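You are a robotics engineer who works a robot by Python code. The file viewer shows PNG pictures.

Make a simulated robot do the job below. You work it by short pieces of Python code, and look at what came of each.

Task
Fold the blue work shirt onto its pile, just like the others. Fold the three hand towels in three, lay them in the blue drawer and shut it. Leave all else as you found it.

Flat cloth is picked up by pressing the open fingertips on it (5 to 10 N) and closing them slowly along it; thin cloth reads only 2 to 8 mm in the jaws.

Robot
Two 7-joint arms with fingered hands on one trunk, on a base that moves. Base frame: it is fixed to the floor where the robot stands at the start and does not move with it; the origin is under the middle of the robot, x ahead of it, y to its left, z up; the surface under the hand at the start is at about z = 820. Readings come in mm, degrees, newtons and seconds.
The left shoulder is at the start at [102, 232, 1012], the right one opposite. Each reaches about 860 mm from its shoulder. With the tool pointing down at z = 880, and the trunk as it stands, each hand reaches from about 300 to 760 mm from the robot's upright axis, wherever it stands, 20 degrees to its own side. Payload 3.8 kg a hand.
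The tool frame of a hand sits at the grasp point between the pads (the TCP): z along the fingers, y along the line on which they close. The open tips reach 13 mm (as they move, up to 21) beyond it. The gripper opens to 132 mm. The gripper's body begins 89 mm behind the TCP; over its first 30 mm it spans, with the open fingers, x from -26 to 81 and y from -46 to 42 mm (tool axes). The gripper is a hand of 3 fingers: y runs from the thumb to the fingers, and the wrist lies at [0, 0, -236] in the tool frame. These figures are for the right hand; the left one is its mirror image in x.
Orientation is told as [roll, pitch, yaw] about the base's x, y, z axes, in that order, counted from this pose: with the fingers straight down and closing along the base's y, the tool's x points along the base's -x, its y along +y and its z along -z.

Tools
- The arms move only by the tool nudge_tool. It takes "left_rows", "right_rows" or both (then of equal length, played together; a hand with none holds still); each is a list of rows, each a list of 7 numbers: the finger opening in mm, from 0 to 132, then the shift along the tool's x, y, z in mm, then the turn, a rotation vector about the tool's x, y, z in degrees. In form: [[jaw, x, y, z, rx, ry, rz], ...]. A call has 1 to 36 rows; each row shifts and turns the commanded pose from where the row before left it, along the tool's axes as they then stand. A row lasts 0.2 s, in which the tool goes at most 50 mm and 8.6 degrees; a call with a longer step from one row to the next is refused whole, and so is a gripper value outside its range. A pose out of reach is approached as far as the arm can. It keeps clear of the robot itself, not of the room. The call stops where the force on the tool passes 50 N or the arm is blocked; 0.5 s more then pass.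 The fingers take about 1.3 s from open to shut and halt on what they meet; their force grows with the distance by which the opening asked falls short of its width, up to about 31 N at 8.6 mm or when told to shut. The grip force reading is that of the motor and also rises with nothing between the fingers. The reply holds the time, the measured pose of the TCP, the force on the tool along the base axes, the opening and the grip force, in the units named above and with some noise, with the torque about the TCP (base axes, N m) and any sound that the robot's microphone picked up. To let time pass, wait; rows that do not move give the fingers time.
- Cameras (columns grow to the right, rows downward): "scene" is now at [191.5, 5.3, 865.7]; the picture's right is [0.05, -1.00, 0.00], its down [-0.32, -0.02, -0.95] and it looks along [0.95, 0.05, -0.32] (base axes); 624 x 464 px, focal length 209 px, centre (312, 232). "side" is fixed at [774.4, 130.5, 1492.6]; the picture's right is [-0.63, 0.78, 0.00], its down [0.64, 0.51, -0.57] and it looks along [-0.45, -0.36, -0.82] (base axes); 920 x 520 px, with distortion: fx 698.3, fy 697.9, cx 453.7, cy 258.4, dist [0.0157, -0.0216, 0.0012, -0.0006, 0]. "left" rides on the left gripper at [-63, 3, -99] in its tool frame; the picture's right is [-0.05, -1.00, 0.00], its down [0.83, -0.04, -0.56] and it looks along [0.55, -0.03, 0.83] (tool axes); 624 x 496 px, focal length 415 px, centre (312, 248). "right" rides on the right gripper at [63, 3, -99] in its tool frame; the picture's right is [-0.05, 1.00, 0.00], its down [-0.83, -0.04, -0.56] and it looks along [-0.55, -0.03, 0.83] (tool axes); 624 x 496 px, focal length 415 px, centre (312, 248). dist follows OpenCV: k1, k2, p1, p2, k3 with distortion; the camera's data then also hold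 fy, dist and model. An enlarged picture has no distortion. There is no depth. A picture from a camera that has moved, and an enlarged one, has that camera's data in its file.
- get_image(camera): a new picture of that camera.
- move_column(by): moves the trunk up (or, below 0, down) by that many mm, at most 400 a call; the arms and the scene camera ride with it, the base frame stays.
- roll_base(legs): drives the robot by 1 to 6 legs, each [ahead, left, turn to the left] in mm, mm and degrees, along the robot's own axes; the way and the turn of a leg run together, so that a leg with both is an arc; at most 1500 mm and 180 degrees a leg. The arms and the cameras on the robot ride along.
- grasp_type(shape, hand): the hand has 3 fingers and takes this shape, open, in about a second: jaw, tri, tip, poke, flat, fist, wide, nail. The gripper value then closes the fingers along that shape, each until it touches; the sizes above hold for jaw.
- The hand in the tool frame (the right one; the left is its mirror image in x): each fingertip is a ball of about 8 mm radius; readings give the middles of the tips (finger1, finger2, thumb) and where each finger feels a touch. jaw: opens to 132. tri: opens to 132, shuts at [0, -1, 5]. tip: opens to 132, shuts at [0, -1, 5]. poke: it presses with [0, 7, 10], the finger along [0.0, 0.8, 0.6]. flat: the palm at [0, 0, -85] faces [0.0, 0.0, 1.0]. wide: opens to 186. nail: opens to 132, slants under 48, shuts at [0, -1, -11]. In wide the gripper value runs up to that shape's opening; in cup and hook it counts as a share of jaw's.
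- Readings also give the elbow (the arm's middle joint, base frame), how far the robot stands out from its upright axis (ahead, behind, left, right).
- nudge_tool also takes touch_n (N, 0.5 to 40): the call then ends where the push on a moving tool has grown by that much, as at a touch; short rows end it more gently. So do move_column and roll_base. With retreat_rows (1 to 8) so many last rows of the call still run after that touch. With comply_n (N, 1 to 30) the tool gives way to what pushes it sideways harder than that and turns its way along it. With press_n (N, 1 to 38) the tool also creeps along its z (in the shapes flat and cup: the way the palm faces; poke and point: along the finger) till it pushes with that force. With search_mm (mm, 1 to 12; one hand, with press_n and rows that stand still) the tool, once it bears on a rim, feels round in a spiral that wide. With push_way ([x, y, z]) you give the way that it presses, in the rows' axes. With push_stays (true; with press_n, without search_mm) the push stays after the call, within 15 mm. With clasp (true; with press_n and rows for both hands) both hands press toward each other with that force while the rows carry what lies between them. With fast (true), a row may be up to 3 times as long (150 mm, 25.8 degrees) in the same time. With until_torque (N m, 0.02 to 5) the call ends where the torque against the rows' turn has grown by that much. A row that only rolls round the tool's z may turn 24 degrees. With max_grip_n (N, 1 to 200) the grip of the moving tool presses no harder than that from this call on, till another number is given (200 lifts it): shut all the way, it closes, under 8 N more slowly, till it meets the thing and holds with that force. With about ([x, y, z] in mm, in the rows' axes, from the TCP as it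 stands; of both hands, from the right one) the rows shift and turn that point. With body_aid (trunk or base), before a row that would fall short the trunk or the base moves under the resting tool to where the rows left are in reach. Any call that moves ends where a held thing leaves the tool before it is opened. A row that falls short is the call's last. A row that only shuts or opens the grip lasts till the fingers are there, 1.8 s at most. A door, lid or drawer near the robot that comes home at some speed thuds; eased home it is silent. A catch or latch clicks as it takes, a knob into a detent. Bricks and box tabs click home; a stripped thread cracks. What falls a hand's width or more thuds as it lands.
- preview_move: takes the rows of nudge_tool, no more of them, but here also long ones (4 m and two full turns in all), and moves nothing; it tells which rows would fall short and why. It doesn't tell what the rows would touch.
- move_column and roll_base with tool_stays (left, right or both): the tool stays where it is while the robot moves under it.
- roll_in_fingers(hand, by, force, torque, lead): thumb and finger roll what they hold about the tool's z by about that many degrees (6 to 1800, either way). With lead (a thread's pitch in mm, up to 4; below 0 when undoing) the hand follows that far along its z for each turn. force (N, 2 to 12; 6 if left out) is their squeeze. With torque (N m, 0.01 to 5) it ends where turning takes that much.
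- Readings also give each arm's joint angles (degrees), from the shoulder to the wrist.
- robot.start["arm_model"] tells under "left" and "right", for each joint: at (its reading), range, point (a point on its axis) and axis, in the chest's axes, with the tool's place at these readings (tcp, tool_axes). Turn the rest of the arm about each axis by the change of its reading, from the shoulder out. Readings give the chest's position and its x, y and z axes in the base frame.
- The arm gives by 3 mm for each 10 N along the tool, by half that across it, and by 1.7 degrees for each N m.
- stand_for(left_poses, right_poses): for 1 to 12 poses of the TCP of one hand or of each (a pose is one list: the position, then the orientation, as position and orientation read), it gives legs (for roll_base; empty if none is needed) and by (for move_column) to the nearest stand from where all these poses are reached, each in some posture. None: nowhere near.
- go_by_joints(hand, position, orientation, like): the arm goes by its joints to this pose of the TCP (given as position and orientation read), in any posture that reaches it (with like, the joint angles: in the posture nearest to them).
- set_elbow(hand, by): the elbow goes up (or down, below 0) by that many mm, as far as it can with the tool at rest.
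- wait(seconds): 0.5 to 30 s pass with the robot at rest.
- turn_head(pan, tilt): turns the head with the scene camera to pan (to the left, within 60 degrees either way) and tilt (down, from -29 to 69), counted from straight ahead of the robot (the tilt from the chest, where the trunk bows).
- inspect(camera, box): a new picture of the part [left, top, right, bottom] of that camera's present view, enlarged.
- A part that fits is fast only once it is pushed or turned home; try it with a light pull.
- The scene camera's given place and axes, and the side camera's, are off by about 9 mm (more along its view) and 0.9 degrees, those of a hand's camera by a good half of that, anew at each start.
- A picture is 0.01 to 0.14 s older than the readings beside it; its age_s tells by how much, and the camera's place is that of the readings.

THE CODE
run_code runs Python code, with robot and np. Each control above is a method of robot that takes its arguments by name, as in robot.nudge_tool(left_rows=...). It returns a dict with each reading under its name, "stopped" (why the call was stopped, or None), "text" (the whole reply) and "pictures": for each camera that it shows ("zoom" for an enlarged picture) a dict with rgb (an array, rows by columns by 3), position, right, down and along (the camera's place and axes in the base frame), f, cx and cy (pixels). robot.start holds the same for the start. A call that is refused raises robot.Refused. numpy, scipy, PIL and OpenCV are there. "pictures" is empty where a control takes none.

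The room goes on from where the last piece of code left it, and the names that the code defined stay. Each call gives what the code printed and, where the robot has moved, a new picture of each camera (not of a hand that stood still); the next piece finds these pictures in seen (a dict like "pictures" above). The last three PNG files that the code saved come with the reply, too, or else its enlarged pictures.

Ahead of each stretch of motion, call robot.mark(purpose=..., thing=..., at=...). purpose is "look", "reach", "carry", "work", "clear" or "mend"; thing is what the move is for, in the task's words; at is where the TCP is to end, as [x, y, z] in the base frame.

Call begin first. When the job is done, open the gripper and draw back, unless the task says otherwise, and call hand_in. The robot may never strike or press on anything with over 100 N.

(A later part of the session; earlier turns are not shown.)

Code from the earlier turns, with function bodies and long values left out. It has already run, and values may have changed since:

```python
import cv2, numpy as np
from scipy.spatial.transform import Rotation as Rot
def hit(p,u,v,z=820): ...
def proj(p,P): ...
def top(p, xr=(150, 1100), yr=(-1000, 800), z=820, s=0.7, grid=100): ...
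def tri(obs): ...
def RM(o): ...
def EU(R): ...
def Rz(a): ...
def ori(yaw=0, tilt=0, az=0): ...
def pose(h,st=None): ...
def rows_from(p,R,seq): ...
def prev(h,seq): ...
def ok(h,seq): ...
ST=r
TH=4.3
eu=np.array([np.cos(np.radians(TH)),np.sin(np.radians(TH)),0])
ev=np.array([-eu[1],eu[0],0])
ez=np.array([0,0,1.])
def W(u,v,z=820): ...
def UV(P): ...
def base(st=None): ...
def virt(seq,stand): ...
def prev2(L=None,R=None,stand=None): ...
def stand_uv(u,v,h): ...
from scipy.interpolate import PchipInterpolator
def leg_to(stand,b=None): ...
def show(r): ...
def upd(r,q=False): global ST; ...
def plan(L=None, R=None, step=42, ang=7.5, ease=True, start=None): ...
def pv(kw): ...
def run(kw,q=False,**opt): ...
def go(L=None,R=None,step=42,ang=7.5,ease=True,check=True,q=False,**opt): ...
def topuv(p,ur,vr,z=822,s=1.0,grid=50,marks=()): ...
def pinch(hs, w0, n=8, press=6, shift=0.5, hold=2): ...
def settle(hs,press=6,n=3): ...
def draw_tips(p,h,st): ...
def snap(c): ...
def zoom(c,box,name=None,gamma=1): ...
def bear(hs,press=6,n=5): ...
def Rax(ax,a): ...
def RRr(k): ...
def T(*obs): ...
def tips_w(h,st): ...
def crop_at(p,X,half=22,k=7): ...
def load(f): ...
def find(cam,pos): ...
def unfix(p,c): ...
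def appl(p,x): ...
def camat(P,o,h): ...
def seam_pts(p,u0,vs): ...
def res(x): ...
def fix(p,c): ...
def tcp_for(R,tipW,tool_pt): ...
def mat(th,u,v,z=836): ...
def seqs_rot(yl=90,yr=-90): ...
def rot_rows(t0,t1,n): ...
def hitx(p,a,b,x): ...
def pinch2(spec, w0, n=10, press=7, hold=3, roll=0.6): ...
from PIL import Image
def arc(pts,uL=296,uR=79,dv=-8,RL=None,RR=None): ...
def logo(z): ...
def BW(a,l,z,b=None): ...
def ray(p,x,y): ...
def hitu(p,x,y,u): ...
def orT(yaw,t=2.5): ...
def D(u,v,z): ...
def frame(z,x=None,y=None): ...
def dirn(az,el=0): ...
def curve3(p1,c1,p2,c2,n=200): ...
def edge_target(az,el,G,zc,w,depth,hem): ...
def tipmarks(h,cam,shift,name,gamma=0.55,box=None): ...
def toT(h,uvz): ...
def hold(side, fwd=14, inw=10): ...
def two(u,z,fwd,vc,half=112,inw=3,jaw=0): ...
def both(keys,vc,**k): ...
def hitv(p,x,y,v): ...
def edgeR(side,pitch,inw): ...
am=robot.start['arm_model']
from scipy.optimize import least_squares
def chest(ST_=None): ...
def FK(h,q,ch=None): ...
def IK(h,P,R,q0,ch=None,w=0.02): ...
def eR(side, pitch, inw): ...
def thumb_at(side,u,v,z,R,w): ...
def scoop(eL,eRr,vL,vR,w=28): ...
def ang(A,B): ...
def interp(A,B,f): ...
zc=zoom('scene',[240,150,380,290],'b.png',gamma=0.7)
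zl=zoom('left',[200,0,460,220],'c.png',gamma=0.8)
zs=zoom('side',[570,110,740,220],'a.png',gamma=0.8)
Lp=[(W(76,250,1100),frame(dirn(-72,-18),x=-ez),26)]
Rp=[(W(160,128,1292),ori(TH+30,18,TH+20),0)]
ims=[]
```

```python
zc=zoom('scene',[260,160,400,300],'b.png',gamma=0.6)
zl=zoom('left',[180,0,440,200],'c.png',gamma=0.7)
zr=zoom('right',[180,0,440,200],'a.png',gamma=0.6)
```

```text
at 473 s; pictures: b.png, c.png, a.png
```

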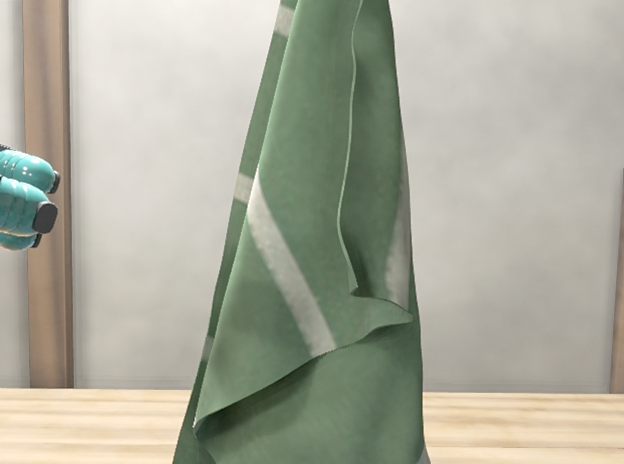

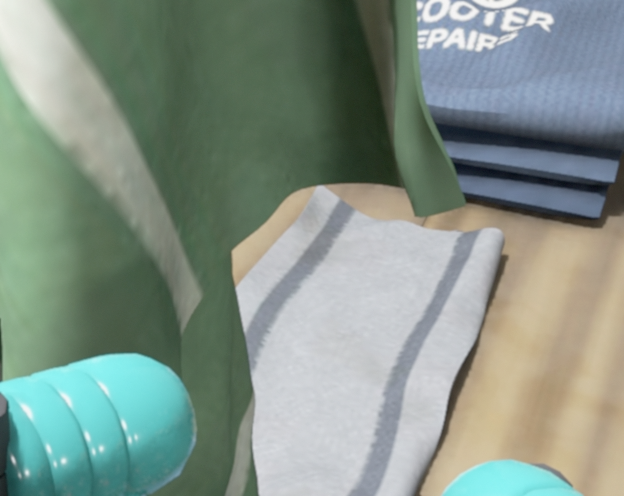

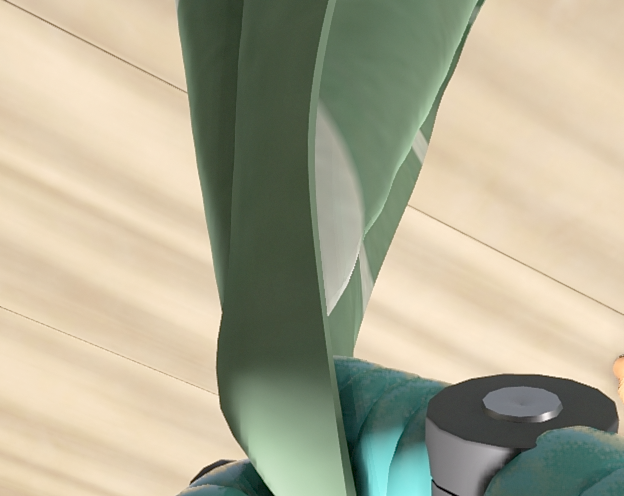

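```python
print('corner',T((zc,357,288),(zl,465,205)))
print('p2',T((zc,351,293),(zl,416,216)))
print('p3',T((zc,411,317),(zl,400,187)),T((zc,411,317),(zl,310,186)))
print('p4',T((zc,325,352),(zl,190,320)))
print(curve3(zl,[(455,180),(440,145),(425,100),(418,50),(415,5)],zc,[(357,288),(348,255),(338,220),(345,170),(351,110),(354,60),(352,40),(360,0)]))
print(curve3(zl,[(400,187),(360,184),(310,186),(285,200),(260,228),(232,250)],zc,[(351,293),(380,298),(411,317),(380,326),(350,343),(325,352),(290,372)]))
```

```text
corner (array([  82.4,  120.9, 1068.2]), array([2., 2.]))
p2 (array([  92.6,  121.9, 1064.1]), array([1.8, 1.8]))
p3 (array([ 102.9,   94.1, 1052.6]), array([3.2, 3.2])) (array([ 128. ,   88.9, 1045.8]), array([2.1, 2.1]))
p4 (array([ 147.1,  126.6, 1024.3]), array([2.2, 2.2]))
[[  84.9  124.6 1077.6    0. ]
 [  88.8  126.3 1085.1    0. ]
 [  92.8  127.9 1094.     0.1]
 [  95.6  126.4 1102.2    0.1]
 [  97.5  125.1 1109.3    0.1]]
[[  99.8  108.8 1061.4    2.7]
 [ 110.   106.6 1059.     2.5]
 [ 123.   104.6 1055.6    1.6]
 [ 128.7  106.1 1053.4    0. ]
 [ 138.6   97.3 1038.6    0.1]
 [ 144.1  103.8 1034.5    0. ]]
at 473 s; pictures: none, as the robot has not moved
```

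```python
Rl=frame(dirn(-42,-16),x=-D(0.25,0.04,0.96))
G=W(91,127,1090)+11*Rl[:,2]
pre=G-48*Rl[:,2]
print(UV(G),UV(pre))
robot.mark(purpose="reach",thing="green hand towel, second hem corner",at=G.tolist())
r=go(L=[(W(55,205,1100),interp(pose('left')[1],Rl,0.6),26),(pre,Rl,26)],step=30)
p=tipmarks('left','left',48*Rl[:,2],'a.png',box=[160,40,480,300])
```

```text
[  98.9  119.9 1087. ] [  64.6  150.8 1100.2]
left uv [  64.5  150.1 1100.5] xyz [321.1, -16.5, 1100.5] o [-34.8, -70.3, -1.3] F [0.5, -0.2, -0.4] open 26.9 g 0.1
right uv [ 162.   126.9 1292.6] xyz [420.0, -32.3, 1292.6] o [-3.3, -17.8, 35.0] F [-0.8, -0.1, 0.7] open 0.0 g 12.8
t 475.0 base [-144.3, -36.1, 4.0] stopped None ["left joints allow a turn about the tool's z of: [170.0, -130.0]"]
at 475 s; pictures: scene, left, side, x.png, a.png
```

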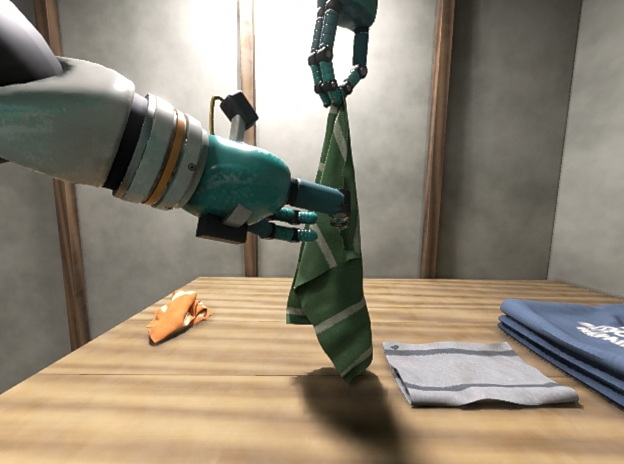

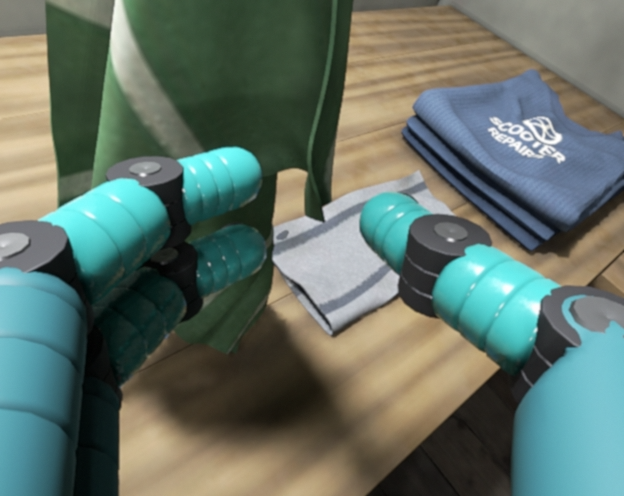

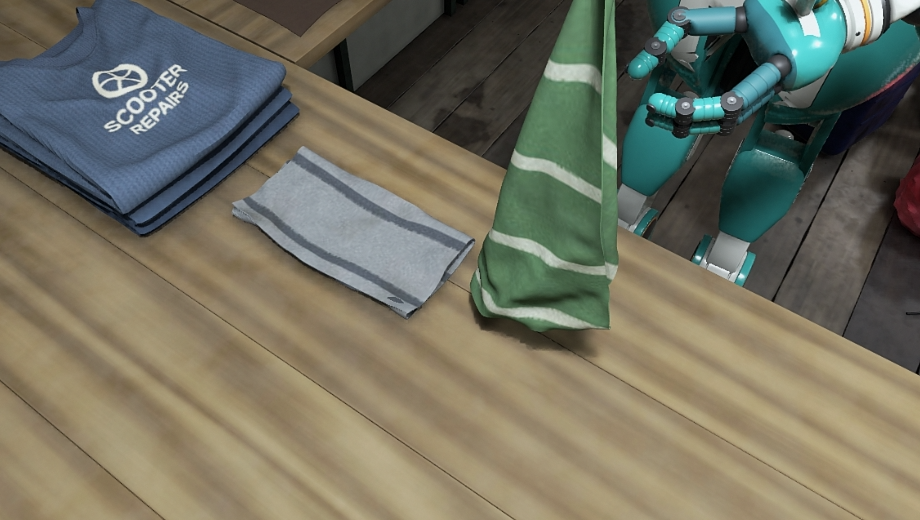

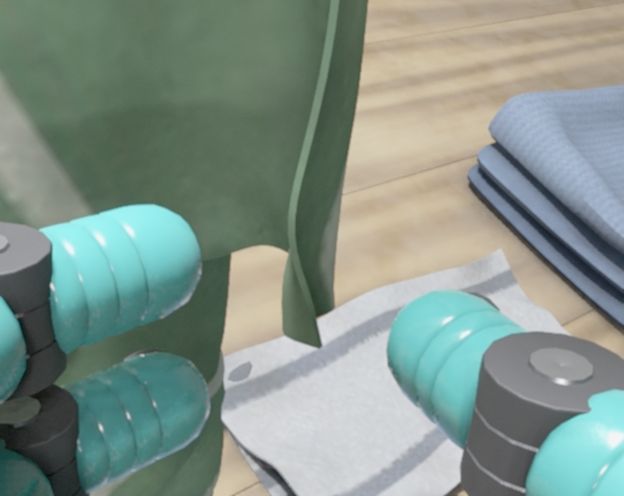

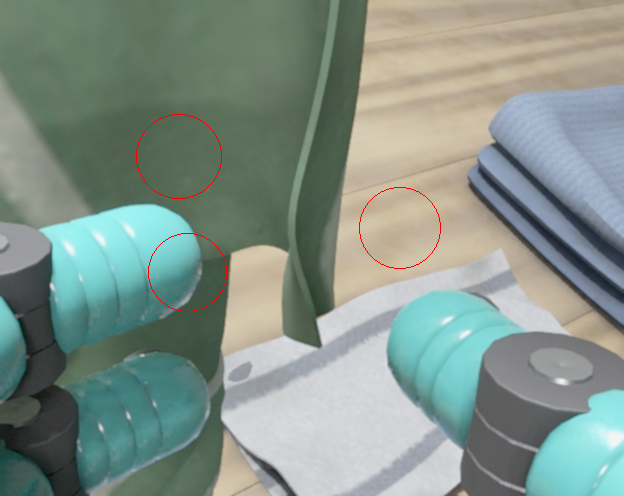

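```python
Pl,Rl_=pose('left')
for a,b in [((465,205),(320,346)),((416,216),(284,337)),((310,186),(262,245)),((232,250),(228,255))]:
    X,e=T((zl,)+a,(p,)+b); print(X,e,'tool',(Rl.T@(W(*X)-G)).round(1))
c=curve3(p,[(305,300),(293,255),(293,215),(305,165),(320,100),(333,30)],zl,[(465,205),(455,180),(440,145),(425,100),(418,50),(415,0)])
for X in c: print(X,(Rl.T@(W(*X[:3])-G)).round(1))
print(ST['left_fingertips'])
```

```text
[  83.   118.2 1069.1] [0.2 0.2] tool [22.1 -7.6 -5.3]
[  92.9  118.6 1063.6] [0.6 0.6] tool [24.  -0.2  3. ]
[ 125.2   98.2 1054.3] [0.7 0.7] tool [21.3  5.8 41.8]
[ 154.    81.6 1020.5] [1.5 1.5] tool [42.9 17.3 82.4]
[  87.6  122.  1079.8    0. ] [10.6 -4.  -7.4]
[  91.5  124.7 1089.     0. ] [ 0.7 -1.3 -8.9]
[  94.4  124.6 1096.     0. ] [-6.9 -0.9 -8.7]
[  97.2  122.1 1104.1    0. ] [-15.5  -2.6  -7.3]
[  99.9  119.3 1111.     3. ] [-23.   -4.5  -5.5]
[ 100.3  120.9 1117.3    8.4] [-29.   -4.2  -8. ]
[[-11.6, 21.6, 5.6], [12.0, 20.7, 4.9], [0.1, -21.8, 4.1]]
at 475 s; pictures: none, as the robot has not moved
```

```python
G2=G+Rl@np.array([0,-1.5,3])
r=go(L=[(G2,Rl,26)],step=20,q=True)
r=run({'left_rows':[[18,0,0,0,0,0,0],[10,0,0,0,0,0,0],[3,0,0,0,0,0,0]]+[[0]*7]*4},max_grip_n=12)
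print(ST['left_fingertips'],ST.get('left_touch'))
```

```text
left uv [ 100.3  118.3 1087.2] xyz [359.1, -45.5, 1087.2] o [-34.7, -70.4, -1.5] F [-0.6, -1.2, 0.5] open 5.5 g 12.2
right uv [ 162.1  126.5 1292.4] xyz [420.2, -32.7, 1292.4] o [-3.3, -17.8, 35.0] F [1.0, 0.1, -0.6] open 0.0 g 12.3
t 479.9 base [-144.3, -36.2, 4.0] stopped None ["left joints allow a turn about the tool's z of: [160.0, -120.0]"]
[[-12.1, 5.7, 4.1], [12.2, 7.0, 2.9], [0.2, -5.9, 1.1]] [None, None, [1.8, -7.8, 12.2]]
at 480 s; pictures: scene, left, side
```

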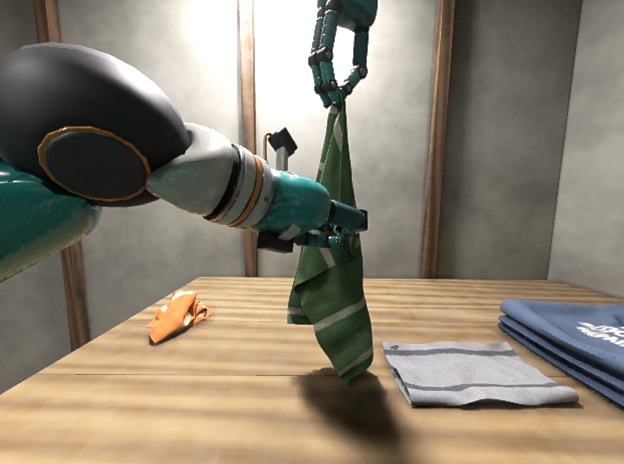

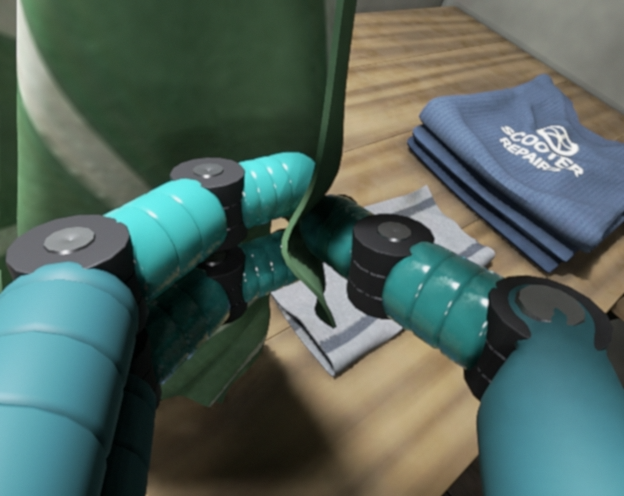

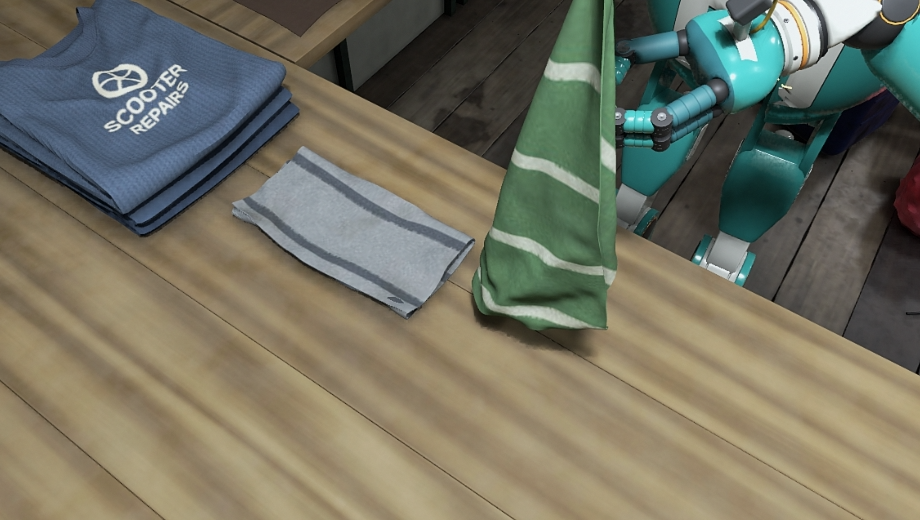

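```python
vc=165
(Pl,Rl0),(Pr,Rr0)=pose('left'),pose('right')
print(ST['right_joint angles'],ST['left_joint angles'])
def level(vc,end=(0,1268,10),half=110,inw=3,fl=(0.25,0.55,0.82),fr=(0.3,0.6,0.85)):
    (Pl,Rl0),(Pr,Rr0)=pose('left'),pose('right')
    (PL,RL1,_),(PR,RR1,_)=two(*end,vc=vc,half=half,inw=inw)
    d0=Pl-Pr; d1=PL-PR; Ls=[];Rs=[]
    rv=np.cross(d0,d1); a=np.arctan2(np.linalg.norm(rv),d0@d1); rv=rv/np.linalg.norm(rv)*a
    for f,a_,b_ in zip((0.28,0.56,0.82,1),fl+(1,),fr+(1,)):
        n=np.linalg.norm(d0)*(1-f)+np.linalg.norm(d1)*f-8*np.sin(np.pi*f)
        d=Rot.from_rotvec(rv*f).apply(d0/np.linalg.norm(d0))*n
        if Pr[2]>Pl[2]:
            pr=Pr+(PR-Pr)*f+ez*12*np.sin(np.pi*f); pl=pr+d
        else:
            pl=Pl+(PL-Pl)*f+ez*12*np.sin(np.pi*f); pr=pl-d
        Ls.append((pl,interp(Rl0,RL1,a_),0)); Rs.append((pr,interp(Rr0,RR1,b_),0))
    return Ls,Rs
Ls,Rs=level(165)
print([UV(a[0]).round() for a in Ls],[UV(a[0]).round() for a in Rs])
print(pv(plan(Ls,Rs,step=30,ang=7)))
```

```text
[142.2, 33.2, -116.2, 49.2, -40.1, 83.4, 95.9] [52.3, 32.6, -39.1, 124.0, -157.5, 59.9, -40.3]
[array([  61.,  191., 1111.]), array([  32.,  246., 1160.]), array([  12.,  274., 1220.]), array([   0.,  275., 1268.])] [array([ 117.,  106., 1295.]), array([  71.,   86., 1290.]), array([  29.,   68., 1279.]), array([   0.,   55., 1268.])]
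right hand would fall short: row 13, 14, 15, 16, 17, 18 (row 13: joint 3, 7 at its end (1 is at the shoulder); short by 8.0 mm and 5.0 degrees; another posture of the arm reaches the last pose; with body_aid the robot looks for a place from which the rows are in reach)
at 484 s; pictures: scene, side
```

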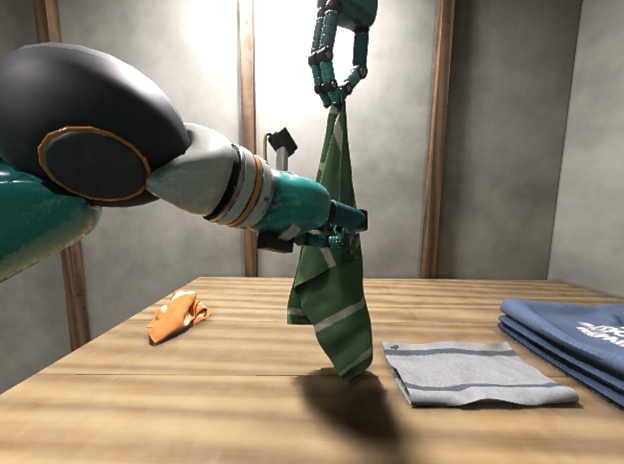

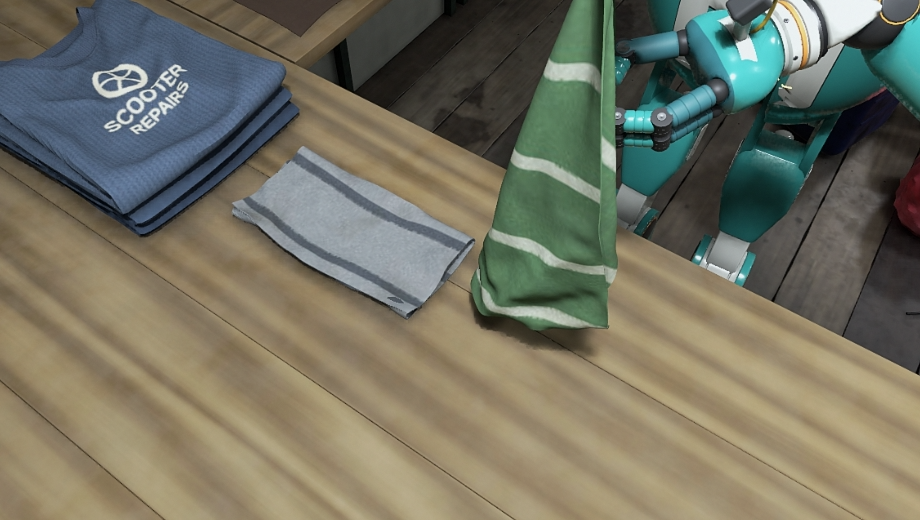

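```python
def IKfree(h,P,R,q0,ch=None,w=0.15,j3=None):
    lo,hi=np.array(am[h]['range']).T.copy(); lo[6]-=180; hi[6]+=180
    def f(q):
        p,Q,_=FK(h,q,ch); return np.r_[(p-P),Rot.from_matrix(Q.T@R).as_rotvec()*300,0.002*(q-q0),(0 if j3 is None else 0.5*(q[2]-j3))]
    s=least_squares(f,np.clip(q0,lo+1,hi-1),bounds=(lo,hi)); return s.x.round(),round(np.linalg.norm(s.fun[:6]),1)
q0=np.array([142.2, 33.2, -116.2, 49.2, -40.1, 83.4, 190])
for (u,z,fw) in [(0,1268,10),(-35,1170,8),(110,1062,14),(296,948,33),(149,851,25)]:
    for inw in (3,30):
        print(u,z,fw,inw,[IKfree('right',W(u,55,z),hold(-1,fw,inw),q0,j3=j)[0][[2,4,5,6]].tolist() for j in (-140,-110,-80,-50)])
for (u,z,p_,inw) in [(-58,852,27,30),(-20,837,25,30),(62,937,53,30),(208,858,85,30)]:
    print('eR',u,z,[IKfree('right',W(u,55,z),eR(-1,p_,inw),q0,j3=j)[0][[2,4,5,6]].tolist() for j in (-140,-110,-80,-50)])
```

```text
0 1268 10 3 [[-139.0, -26.0, 72.0, 219.0], [-110.0, -45.0, 84.0, 235.0], [-80.0, -58.0, 97.0, 246.0], [-50.0, -71.0, 114.0, 254.0]]
0 1268 10 30 [[-140.0, -16.0, 60.0, 207.0], [-110.0, -35.0, 67.0, 224.0], [-80.0, -46.0, 75.0, 235.0], [-50.0, -58.0, 87.0, 244.0]]
-35 1170 8 3 [[-140.0, -32.0, 57.0, 227.0], [-110.0, -52.0, 72.0, 246.0], [-80.0, -62.0, 87.0, 256.0], [-50.0, -72.0, 106.0, 264.0]]
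-35 1170 8 30 [[-140.0, -26.0, 45.0, 213.0], [-110.0, -44.0, 55.0, 230.0], [-80.0, -53.0, 64.0, 240.0], [-50.0, -61.0, 75.0, 248.0]]
110 1062 14 3 [[-140.0, -42.0, 42.0, 225.0], [-110.0, -70.0, 61.0, 241.0], [-80.0, -86.0, 80.0, 245.0], [-50.0, -102.0, 101.0, 244.0]]
110 1062 14 30 [[-140.0, -14.0, 31.0, 188.0], [-110.0, -50.0, 42.0, 215.0], [-80.0, -68.0, 56.0, 226.0], [-50.0, -83.0, 73.0, 231.0]]
296 948 33 3 [[-140.0, -58.0, 26.0, 229.0], [-110.0, -91.0, 42.0, 237.0], [-80.0, -112.0, 58.0, 233.0], [-50.0, -133.0, 72.0, 223.0]]
296 948 33 30 [[-140.0, 13.0, 21.0, 153.0], [-110.0, -47.0, 26.0, 191.0], [-80.0, -80.0, 39.0, 203.0], [-50.0, -103.0, 54.0, 203.0]]
149 851 25 3 [[-140.0, -106.0, 23.0, 282.0], [-110.0, -114.0, 47.0, 267.0], [-80.0, -124.0, 66.0, 254.0], [-50.0, -138.0, 83.0, 238.0]]
149 851 25 30 [[-140.0, -97.0, -5.0, 257.0], [-110.0, -95.0, 17.0, 237.0], [-80.0, -103.0, 35.0, 231.0], [-50.0, -113.0, 54.0, 222.0]]
eR -58 852 [[-140.0, -43.0, -83.0, 142.0], [-110.0, -44.0, -64.0, 122.0], [-80.0, -38.0, -51.0, 104.0], [-50.0, -23.0, -38.0, 75.0]]
eR -20 837 [[-140.0, -43.0, -80.0, 148.0], [-110.0, -45.0, -61.0, 127.0], [-80.0, -40.0, -47.0, 108.0], [-50.0, -24.0, -34.0, 77.0]]
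eR 62 937 [[-123.0, -164.0, 24.0, 305.0], [-110.0, -153.0, 27.0, 289.0], [-80.0, -136.0, 37.0, 263.0], [-50.0, -129.0, 51.0, 244.0]]
eR 208 858 [[-140.0, 8.0, 47.0, 167.0], [-110.0, -30.0, 49.0, 185.0], [-80.0, -61.0, 59.0, 196.0], [-50.0, -88.0, 71.0, 200.0]]
at 484 s; pictures: none, as the robot has not moved
```

```python
def posIK(h,P,q,free=(0,1,3)):
    q=np.array(q,float); lo,hi=np.array(am[h]['range']).T; fr=list(free)
    def f(x):
        qq=q.copy(); qq[fr]=x; return FK(h,qq)[0]-P
    s=least_squares(f,np.clip(q[fr],lo[fr]+1,hi[fr]-1),bounds=(lo[fr],hi[fr])); q[fr]=s.x; return q,np.linalg.norm(s.fun)
qa=np.array(ST['right_joint angles'],float)
(Pl,Rl0),(Pr,Rr0)=pose('left'),pose('right')
def flip_path(mid,end=(20,1268,12),j3m=-120,j3e=-110,N=24,vc=165,half=109):
    (PL,RL1,_),(PR,RR1,_)=two(*end,vc=vc,half=half,inw=3)
    qe,e=IKfree('right',PR,RR1,np.array([130,40,j3e,90,135,-84,55.]),j3=j3e)
    ts=np.linspace(0,1,N+1)[1:]; Pp=PchipInterpolator([0,0.5,1],[Pr,W(*mid),PR])
    d0=Pl-Pr; d1=PL-PR; rv=np.cross(d0,d1); a=np.arctan2(np.linalg.norm(rv),d0@d1); rv=rv/np.linalg.norm(rv)*a
    Ls=[];Rs=[];Q=[];q=qa.copy()
    for t in ts:
        s=t
        q[4:]=qa[4:]+(qe[4:]-qa[4:])*s; q[2]=np.interp(t,[0,.5,1],[qa[2],j3m,qe[2]])
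        q,e=posIK('right',Pp(t),q); Q.append(q.copy())
        Rr_=FK('right',q)[1] if t<1 else RR1
        n=np.linalg.norm(d0)*(1-t)+np.linalg.norm(d1)*t-18*np.sin(np.pi*t)
        d=Rot.from_rotvec(rv*t).apply(d0/np.linalg.norm(d0))*n
        Rs.append((Pp(t),Rr_,0)); Ls.append((Pp(t)+d,interp(Rl0,RL1,t),0))
    return Ls,Rs,np.array(Q)
Ls,Rs,Q=flip_path((190,85,1255))
B=np.stack([eu,ev,ez],1)
for a,b,q in list(zip(Ls,Rs,Q))[1::2]: print(UV(a[0]).round(),UV(b[0]).round(),'z',(B.T@b[1][:,2]).round(2),'x',(B.T@b[1][:,0]).round(2),q.round())
kw=plan(Ls,Rs,step=34,ang=7.8); print(len(kw['left_rows'])); print(pv(kw))
```

```text
[ 114.  139. 1082.] [ 175.  119. 1282.] z [ 0.25  0.45 -0.86] x [-0.83 -0.35 -0.43] [ 139.   45. -117.   58.  -26.   70.   92.]
[ 125.  159. 1081.] [ 183.  112. 1273.] z [ 0.26  0.69 -0.67] x [-0.87 -0.13 -0.47] [ 134.   54. -117.   68.  -11.   56.   89.]
[ 133.  177. 1085.] [ 188.  105. 1266.] z [ 0.33  0.82 -0.47] x [-0.9   0.12 -0.41] [ 131.   62. -118.   79.    3.   42.   85.]
[ 139.  194. 1092.] [ 190.   98. 1260.] z [ 0.44  0.84 -0.32] x [-0.89  0.36 -0.28] [ 129.   67. -119.   89.   18.   28.   82.]
[ 144.  209. 1103.] [ 190.   92. 1256.] z [ 0.56  0.78 -0.26] x [-0.83  0.55 -0.13] [ 130.   70. -119.   98.   32.   14.   78.]
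[ 149.  222. 1118.] [ 190.   85. 1255.] z [ 0.68  0.68 -0.28] x [-0.71  0.7  -0.01] [ 133.   71. -120.  105.   46.    1.   75.]
[ 148.  235. 1137.] [ 183.   79. 1255.] z [ 0.75  0.56 -0.35] x [-0.57  0.82  0.08] [ 137.   71. -118.  109.   61.  -13.   71.]
[ 136.  246. 1157.] [ 165.   73. 1256.] z [ 0.77  0.43 -0.47] x [-0.43  0.89  0.12] [ 141.   71. -117.  112.   75.  -27.   68.]
[ 115.  256. 1180.] [ 138.   68. 1257.] z [ 0.73  0.3  -0.61] x [-0.3   0.95  0.11] [ 146.   68. -115.  111.   90.  -41.   64.]
[  88.  265. 1206.] [ 104.   64. 1259.] z [ 0.63  0.18 -0.75] x [-0.18  0.98  0.08] [ 150.   65. -113.  108.  104.  -54.   61.]
[  55.  271. 1235.] [  64.   60. 1263.] z [ 0.46  0.09 -0.88] x [-0.08  1.    0.06] [ 152.   62. -112.  102.  119.  -68.   57.]
[  20.  274. 1268.] [  20.   56. 1268.] z [ 0.21  0.05 -0.98] x [-0.01  1.    0.05] [ 151.   60. -110.   94.  133.  -82.   54.]
24
every row is in reach
at 487 s; pictures: scene, side
```

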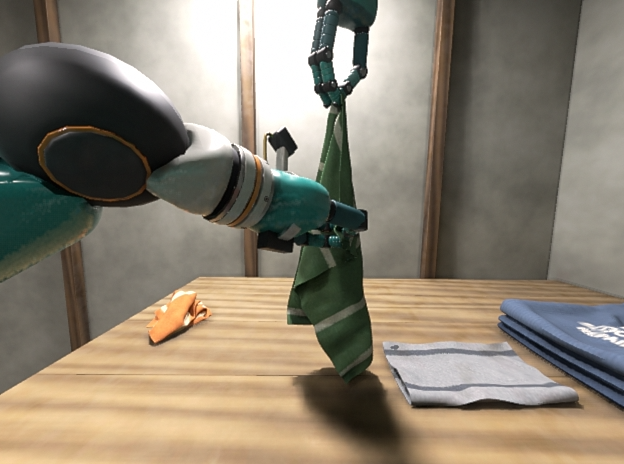

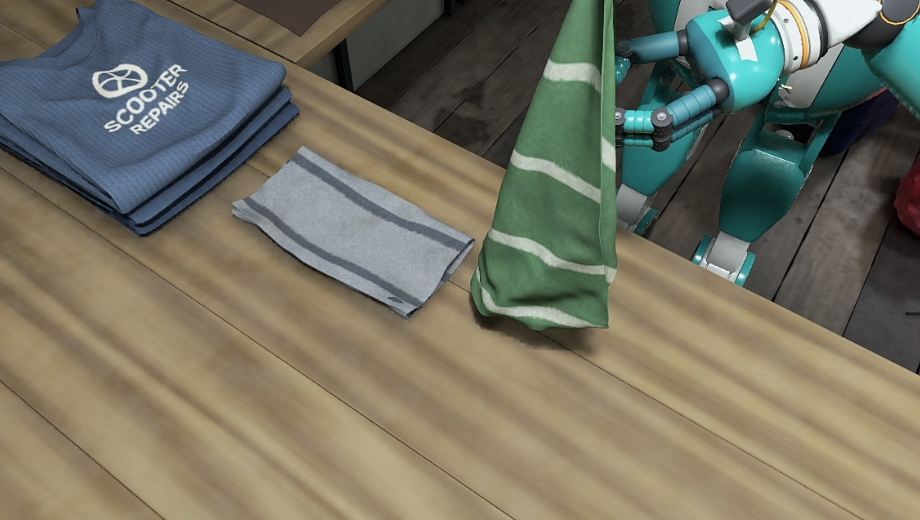

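```python
robot.mark(purpose="work",thing="green hand towel",at=Rs[-1][0].tolist())
r=run(kw)
print(ST['right_joint angles'],ST['left_joint angles'],ST['left_fingertips'],ST['right_fingertips'])
```

```text
left uv [  19.8  273.2 1267. ] xyz [267.3, 102.9, 1267.0] o [12.0, -3.0, -86.2] F [1.1, -1.2, -0.2] open 4.9 g 12.3
right uv [  20.4   56.6 1267.1] xyz [284.1, -113.0, 1267.1] o [12.0, 2.8, -85.1] F [-0.7, 0.2, 0.5] open 0.0 g 11.9
t 493.4 base [-144.2, -36.2, 4.0] stopped None ["left joints allow a turn about the tool's z of: [60.0, -310.0]", "right joints allow a turn about the tool's z of: [130.0, -240.0]"]
[152.3, 58.4, -112.2, 93.7, 134.0, -81.4, 53.2] [119.5, 56.9, -62.7, 93.8, -68.8, 105.5, -110.6] [[-12.1, 5.7, 4.1], [12.2, 6.2, 3.2], [0.2, -5.9, 1.1]] [[12.3, 4.2, 5.8], [-11.9, 4.6, 6.9], [0.1, -6.1, 5.1]]
at 493 s; pictures: scene, right, left, side
```

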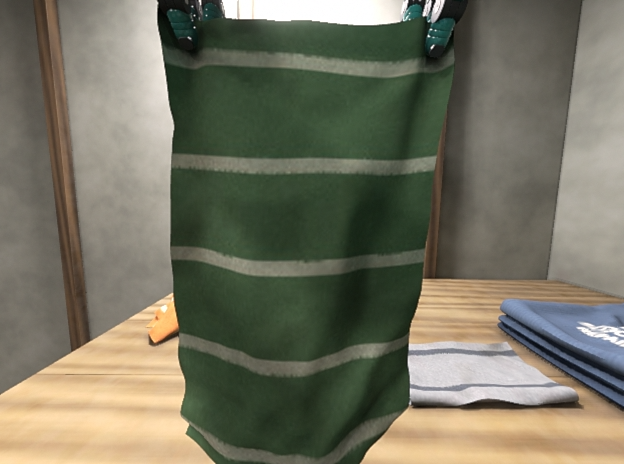

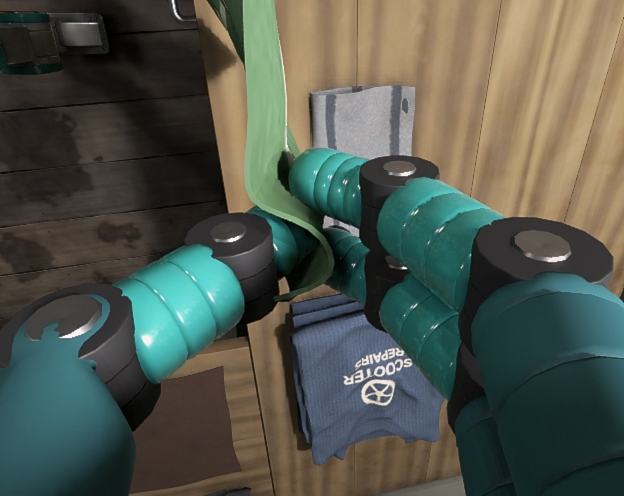

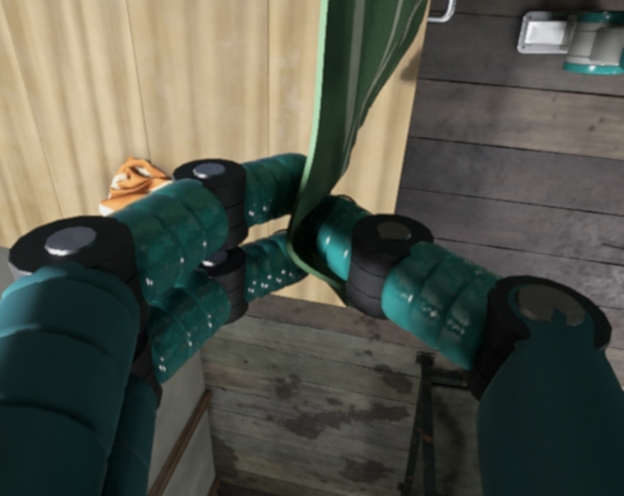

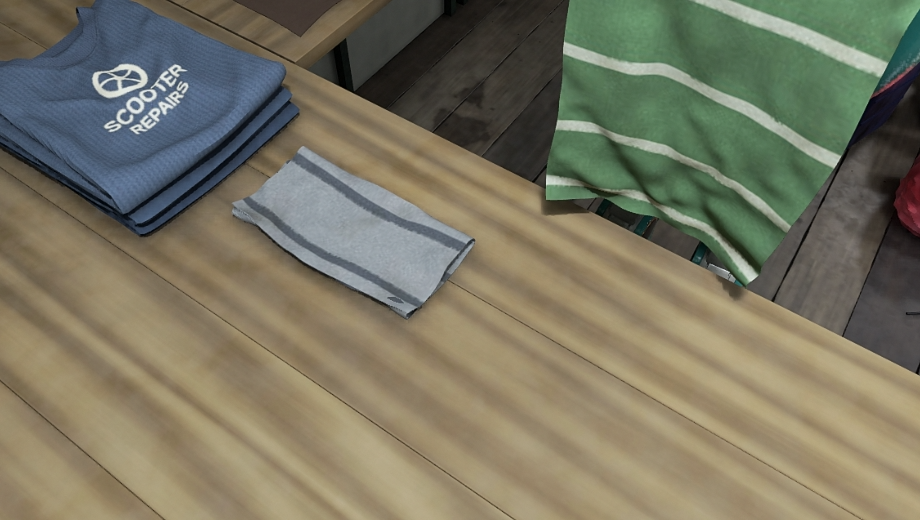

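```python
ps=snap('side'); pc=snap('scene'); pl=snap('left'); pr=snap('right')
zs=zoom('side',[520,130,820,300],'a.png')
zc=zoom('scene',[150,300,450,464],'b.png',gamma=0.6)
print(T((ps,752,285),(pc,186,432)))
for u in (0,20,40): print(u,hitu(ps,546,199,u),hitu(ps,752,285,u),hitu(ps,650,215,u))
print(hitu(pc,157,2,20),hitu(pc,455,30,20),hitu(pc,310,22,20),hitu(pc,173,160,20),hitu(pc,436,160,20))
```

```text
(array([ 18.3, 304.5, 872. ]), array([2.1, 2.1]))
0 [  0.   46.4 822.8] [  0.  303.9 848.3] [  0.  173.5 880.1]
20 [ 20.   54.6 848.1] [ 20.  302.4 872.7] [ 20.  177.  903.3]
40 [ 40.   62.9 873.5] [ 40.  301.  897.1] [ 40.  180.4 926.5]
[  20.   299.1 1303.9] [  20.    30.8 1277.4] [  20.   162.3 1285.8] [  20.   296.7 1166.7] [  20.    42.  1163.2]
at 498 s; pictures: a.png, b.png
```

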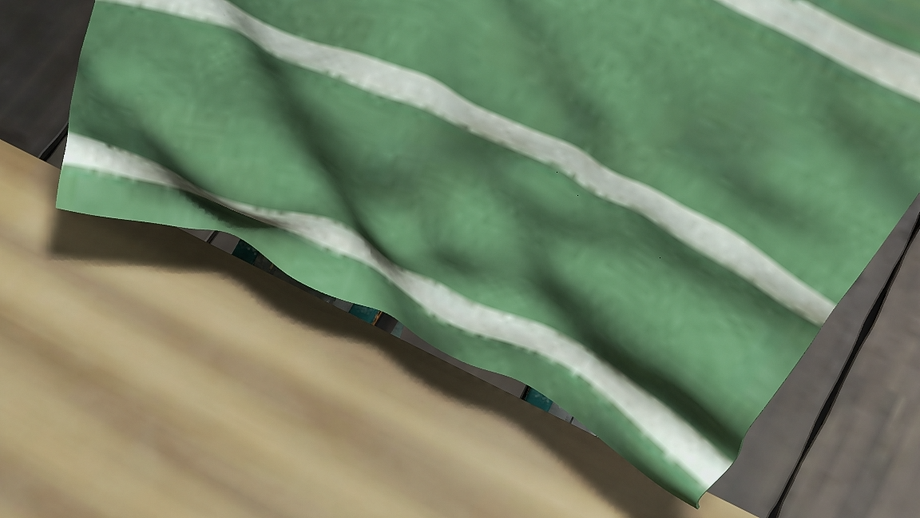

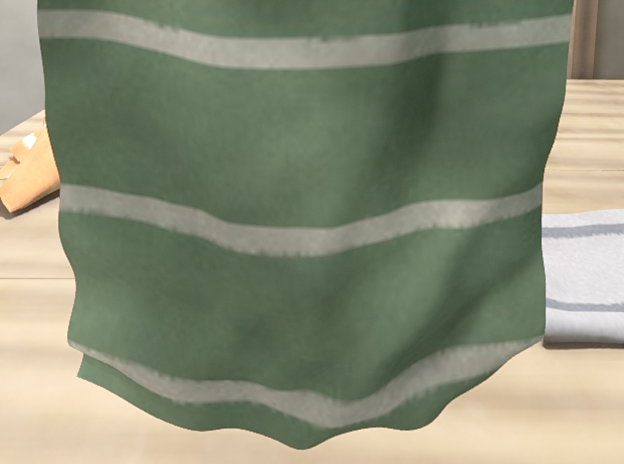

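```python
robot.mark(purpose="work",thing="green hand towel",at=W(296,165,948).tolist())
K=[(-25,1262,10),(-54,1218,8),(-44,1168,8),(30,1158,10),(110,1130,14),(200,1066,22),(260,1000,29),(296,948,33)]
r=go(**both(K,vc=165,half=109.5),step=24)
print(ST['right_joint angles'],ST['left_joint angles'])
r=upd(robot.turn_head(pan=0,tilt=32))
```

```text
left uv [293.6 275.2 944.9] xyz [540.1, 125.4, 944.9] o [32.8, -2.3, -86.9] F [0.4, -1.1, -0.2] open 1.6 g 12.5
right uv [294.3  57.1 949.3] xyz [557.2, -92.0, 949.3] o [32.9, 1.8, -84.4] F [0.1, 1.1, 0.1] open 0.0 g 12.1
t 503.0 base [-144.3, -36.2, 4.0] stopped None ["left joints allow a turn about the tool's z of: [50.0, -320.0]", "right joints allow a turn about the tool's z of: [130.0, -230.0]"]
[108.9, 33.3, -118.2, 63.9, 96.5, -38.2, 57.2] [90.9, 36.3, -82.0, 63.9, -110.9, 57.3, -125.4]
left uv [293.5 275.2 945.1] xyz [540.0, 125.4, 945.1] o [32.8, -2.3, -86.9] F [-0.5, -1.4, 0.1] open 0.0 g 12.0
right uv [294.7  57.3 949.2] xyz [557.6, -91.8, 949.2] o [32.9, 1.9, -84.3] F [-0.4, 1.1, -0.8] open 0.0 g 11.9
t 504.3 base [-144.3, -36.2, 4.0] stopped None []
at 504 s; pictures: scene, right, left, side
```

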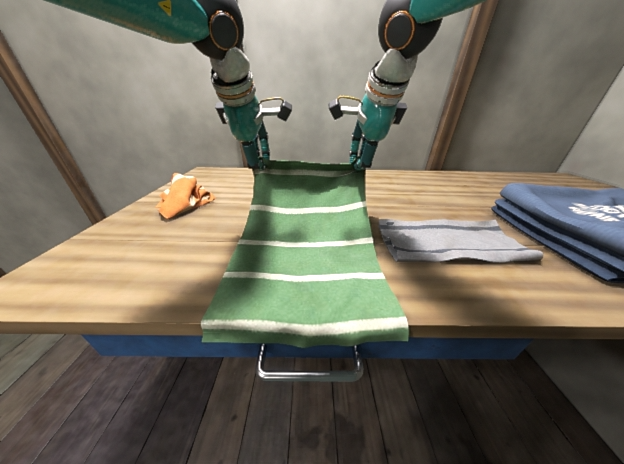

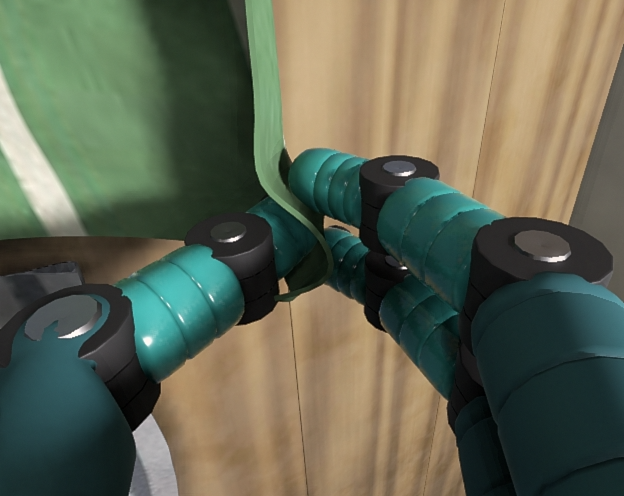

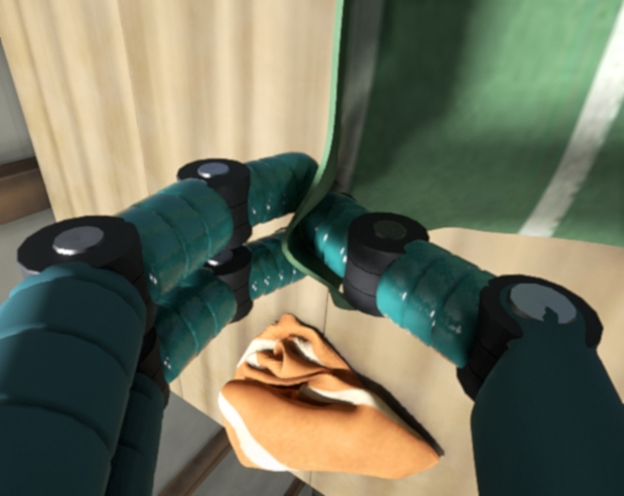

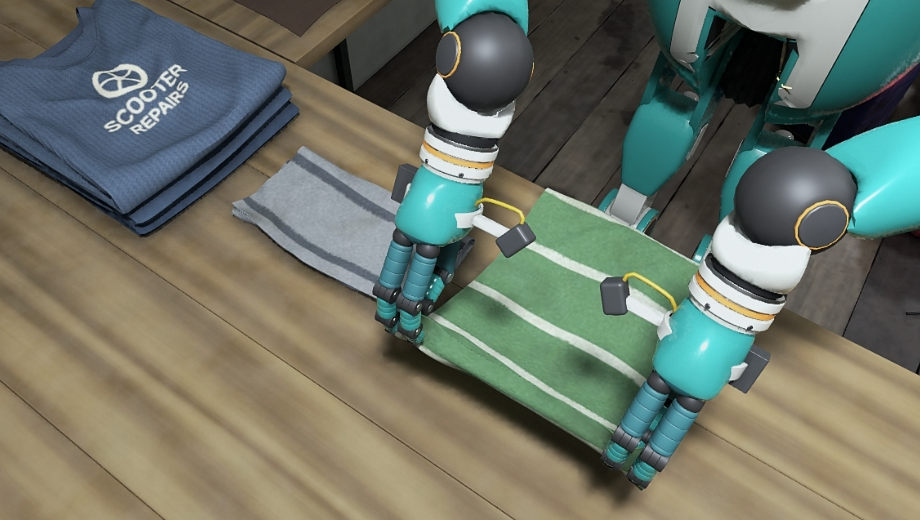

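```python
pc=snap('scene'); ps=snap('side')
zc=zoom('scene',[180,260,440,380],'b.png',gamma=0.9)
zs=zoom('side',[480,160,760,330],'a.png')
for x,y in [(203,342),(300,344),(408,340),(203,322),(408,318),(160,322),(450,326),(160,333),(450,339)]:
    print((x,y),hitu(pc,x,y,-28).round(),UV(hit(pc,x,y,822)).round())
for x,y in [(546,189),(640,228),(700,262),(497,246),(474,281),(435,316)]: print(UV(hit(ps,x,y,823)).round())
```

```text
(203, 342) [-28. 314. 792.] [-45. 297. 822.]
(300, 344) [-28. 182. 784.] [-49. 180. 822.]
(408, 340) [-28.  35. 791.] [-46.  49. 822.]
(203, 322) [-28. 301. 837.] [-18. 309. 822.]
(408, 318) [-28.  46. 839.] [-16.  38. 822.]
(160, 322) [-28. 354. 838.] [-17. 367. 822.]
(450, 326) [-28. -12. 821.] [-28. -11. 822.]
(160, 333) [-28. 363. 815.] [-33. 357. 822.]
(450, 339) [-28. -22. 792.] [-46.  -2. 822.]
[-14.  38. 823.]
[-24. 164. 823.]
[-18. 244. 823.]
[ 96.  34. 823.]
[153.  39. 823.]
[216.  28. 823.]
at 504 s; pictures: b.png, a.png
```

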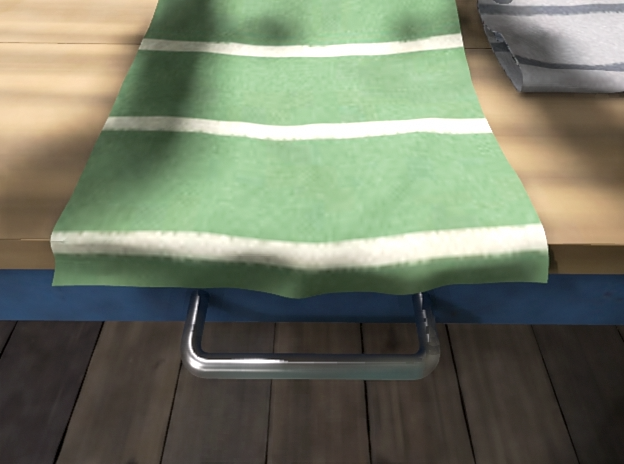

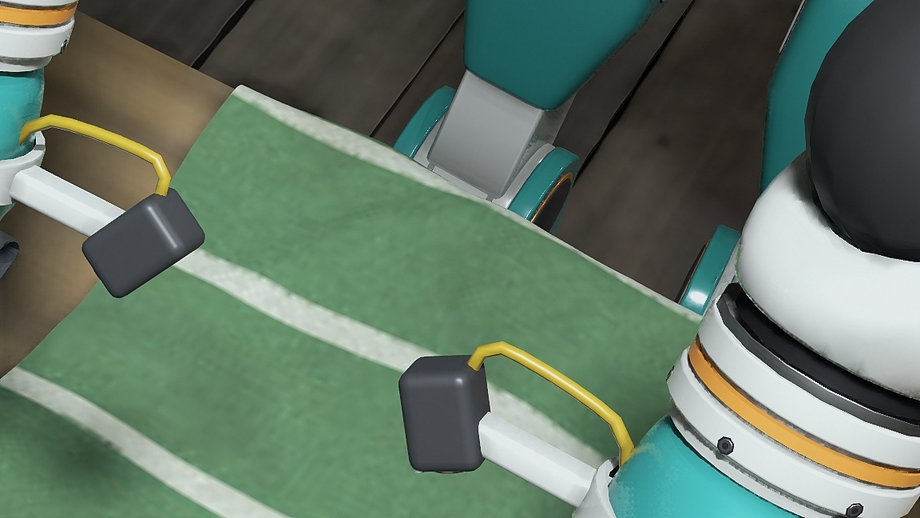

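```python
robot.mark(purpose="work",thing="green hand towel",at=W(149,165,851).tolist())
r=go(**both([(310,946,34)],vc=165,half=109.5),step=12,q=True)
zc=zoom('scene',[180,260,440,380],'b.png',gamma=0.9)
pc=snap('scene')
print(UV(pose('left')[0]),UV(pose('right')[0]))
```

```text
[310.9 274.7 946.9] [310.6  55.3 946.7]
at 505 s; pictures: scene, right, left, side, b.png
```

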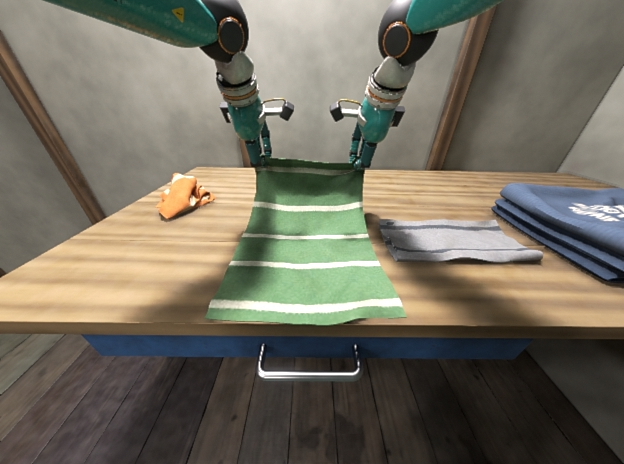

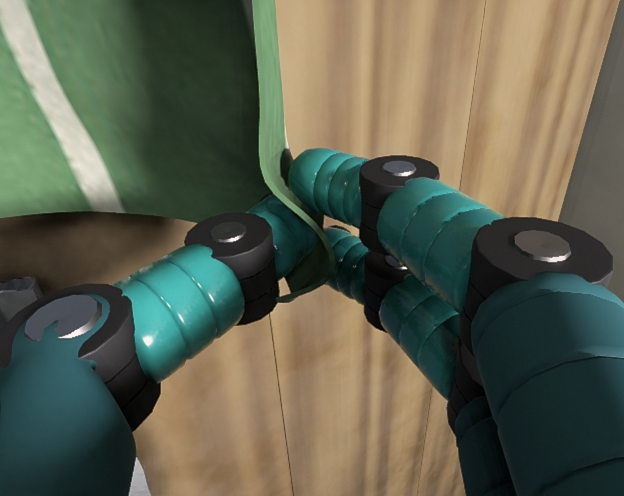

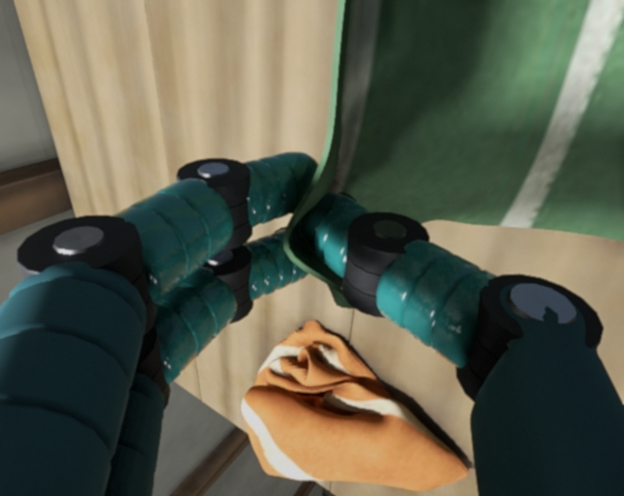

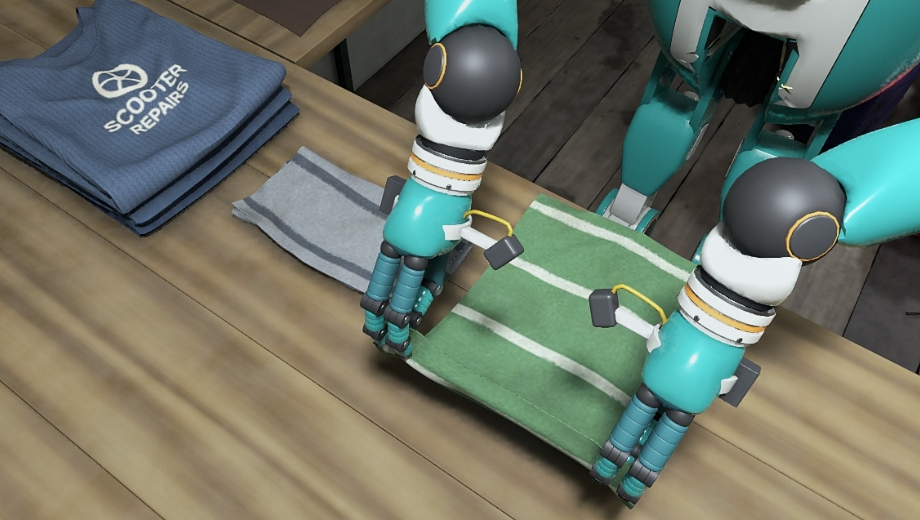

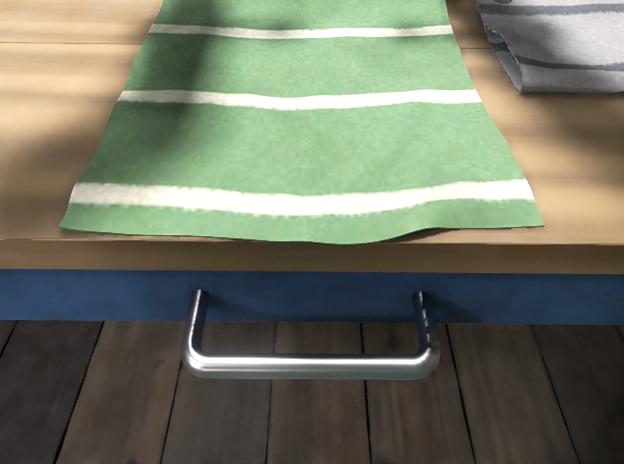

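```python
ps=snap('side')
print([UV(hit(ps,x,y,822)).round() for x,y in [(540,193),(533,204),(640,231),(495,262),(455,308)]])
robot.mark(purpose="work",thing="green hand towel",at=W(181,165,851).tolist())
r=go(**both([(278,934,31),(236,918,28),(204,893,27),(186,868,26),(181,851,25)],vc=165,half=109.5),step=16)
```

```text
[array([ -5.,  35., 822.]), array([ 16.,  37., 822.]), array([-21., 165., 822.]), array([116.,  44., 822.]), array([195.,  41., 822.])]
left uv [181.  273.4 852.2] xyz [428.0, 115.2, 852.2] o [25.1, -2.6, -87.1] F [-0.2, -1.2, 0.2] open 0.0 g 12.5
right uv [179.1  54.2 851.1] xyz [442.5, -103.5, 851.1] o [25.3, 2.4, -84.4] F [-0.3, 1.8, 0.0] open 0.0 g 11.6
t 508.1 base [-144.3, -36.2, 4.0] stopped None ["left joints allow a turn about the tool's z of: [70.0, -320.0]", "right joints allow a turn about the tool's z of: [90.0, -260.0]"]
at 508 s; pictures: scene, right, left, side
```

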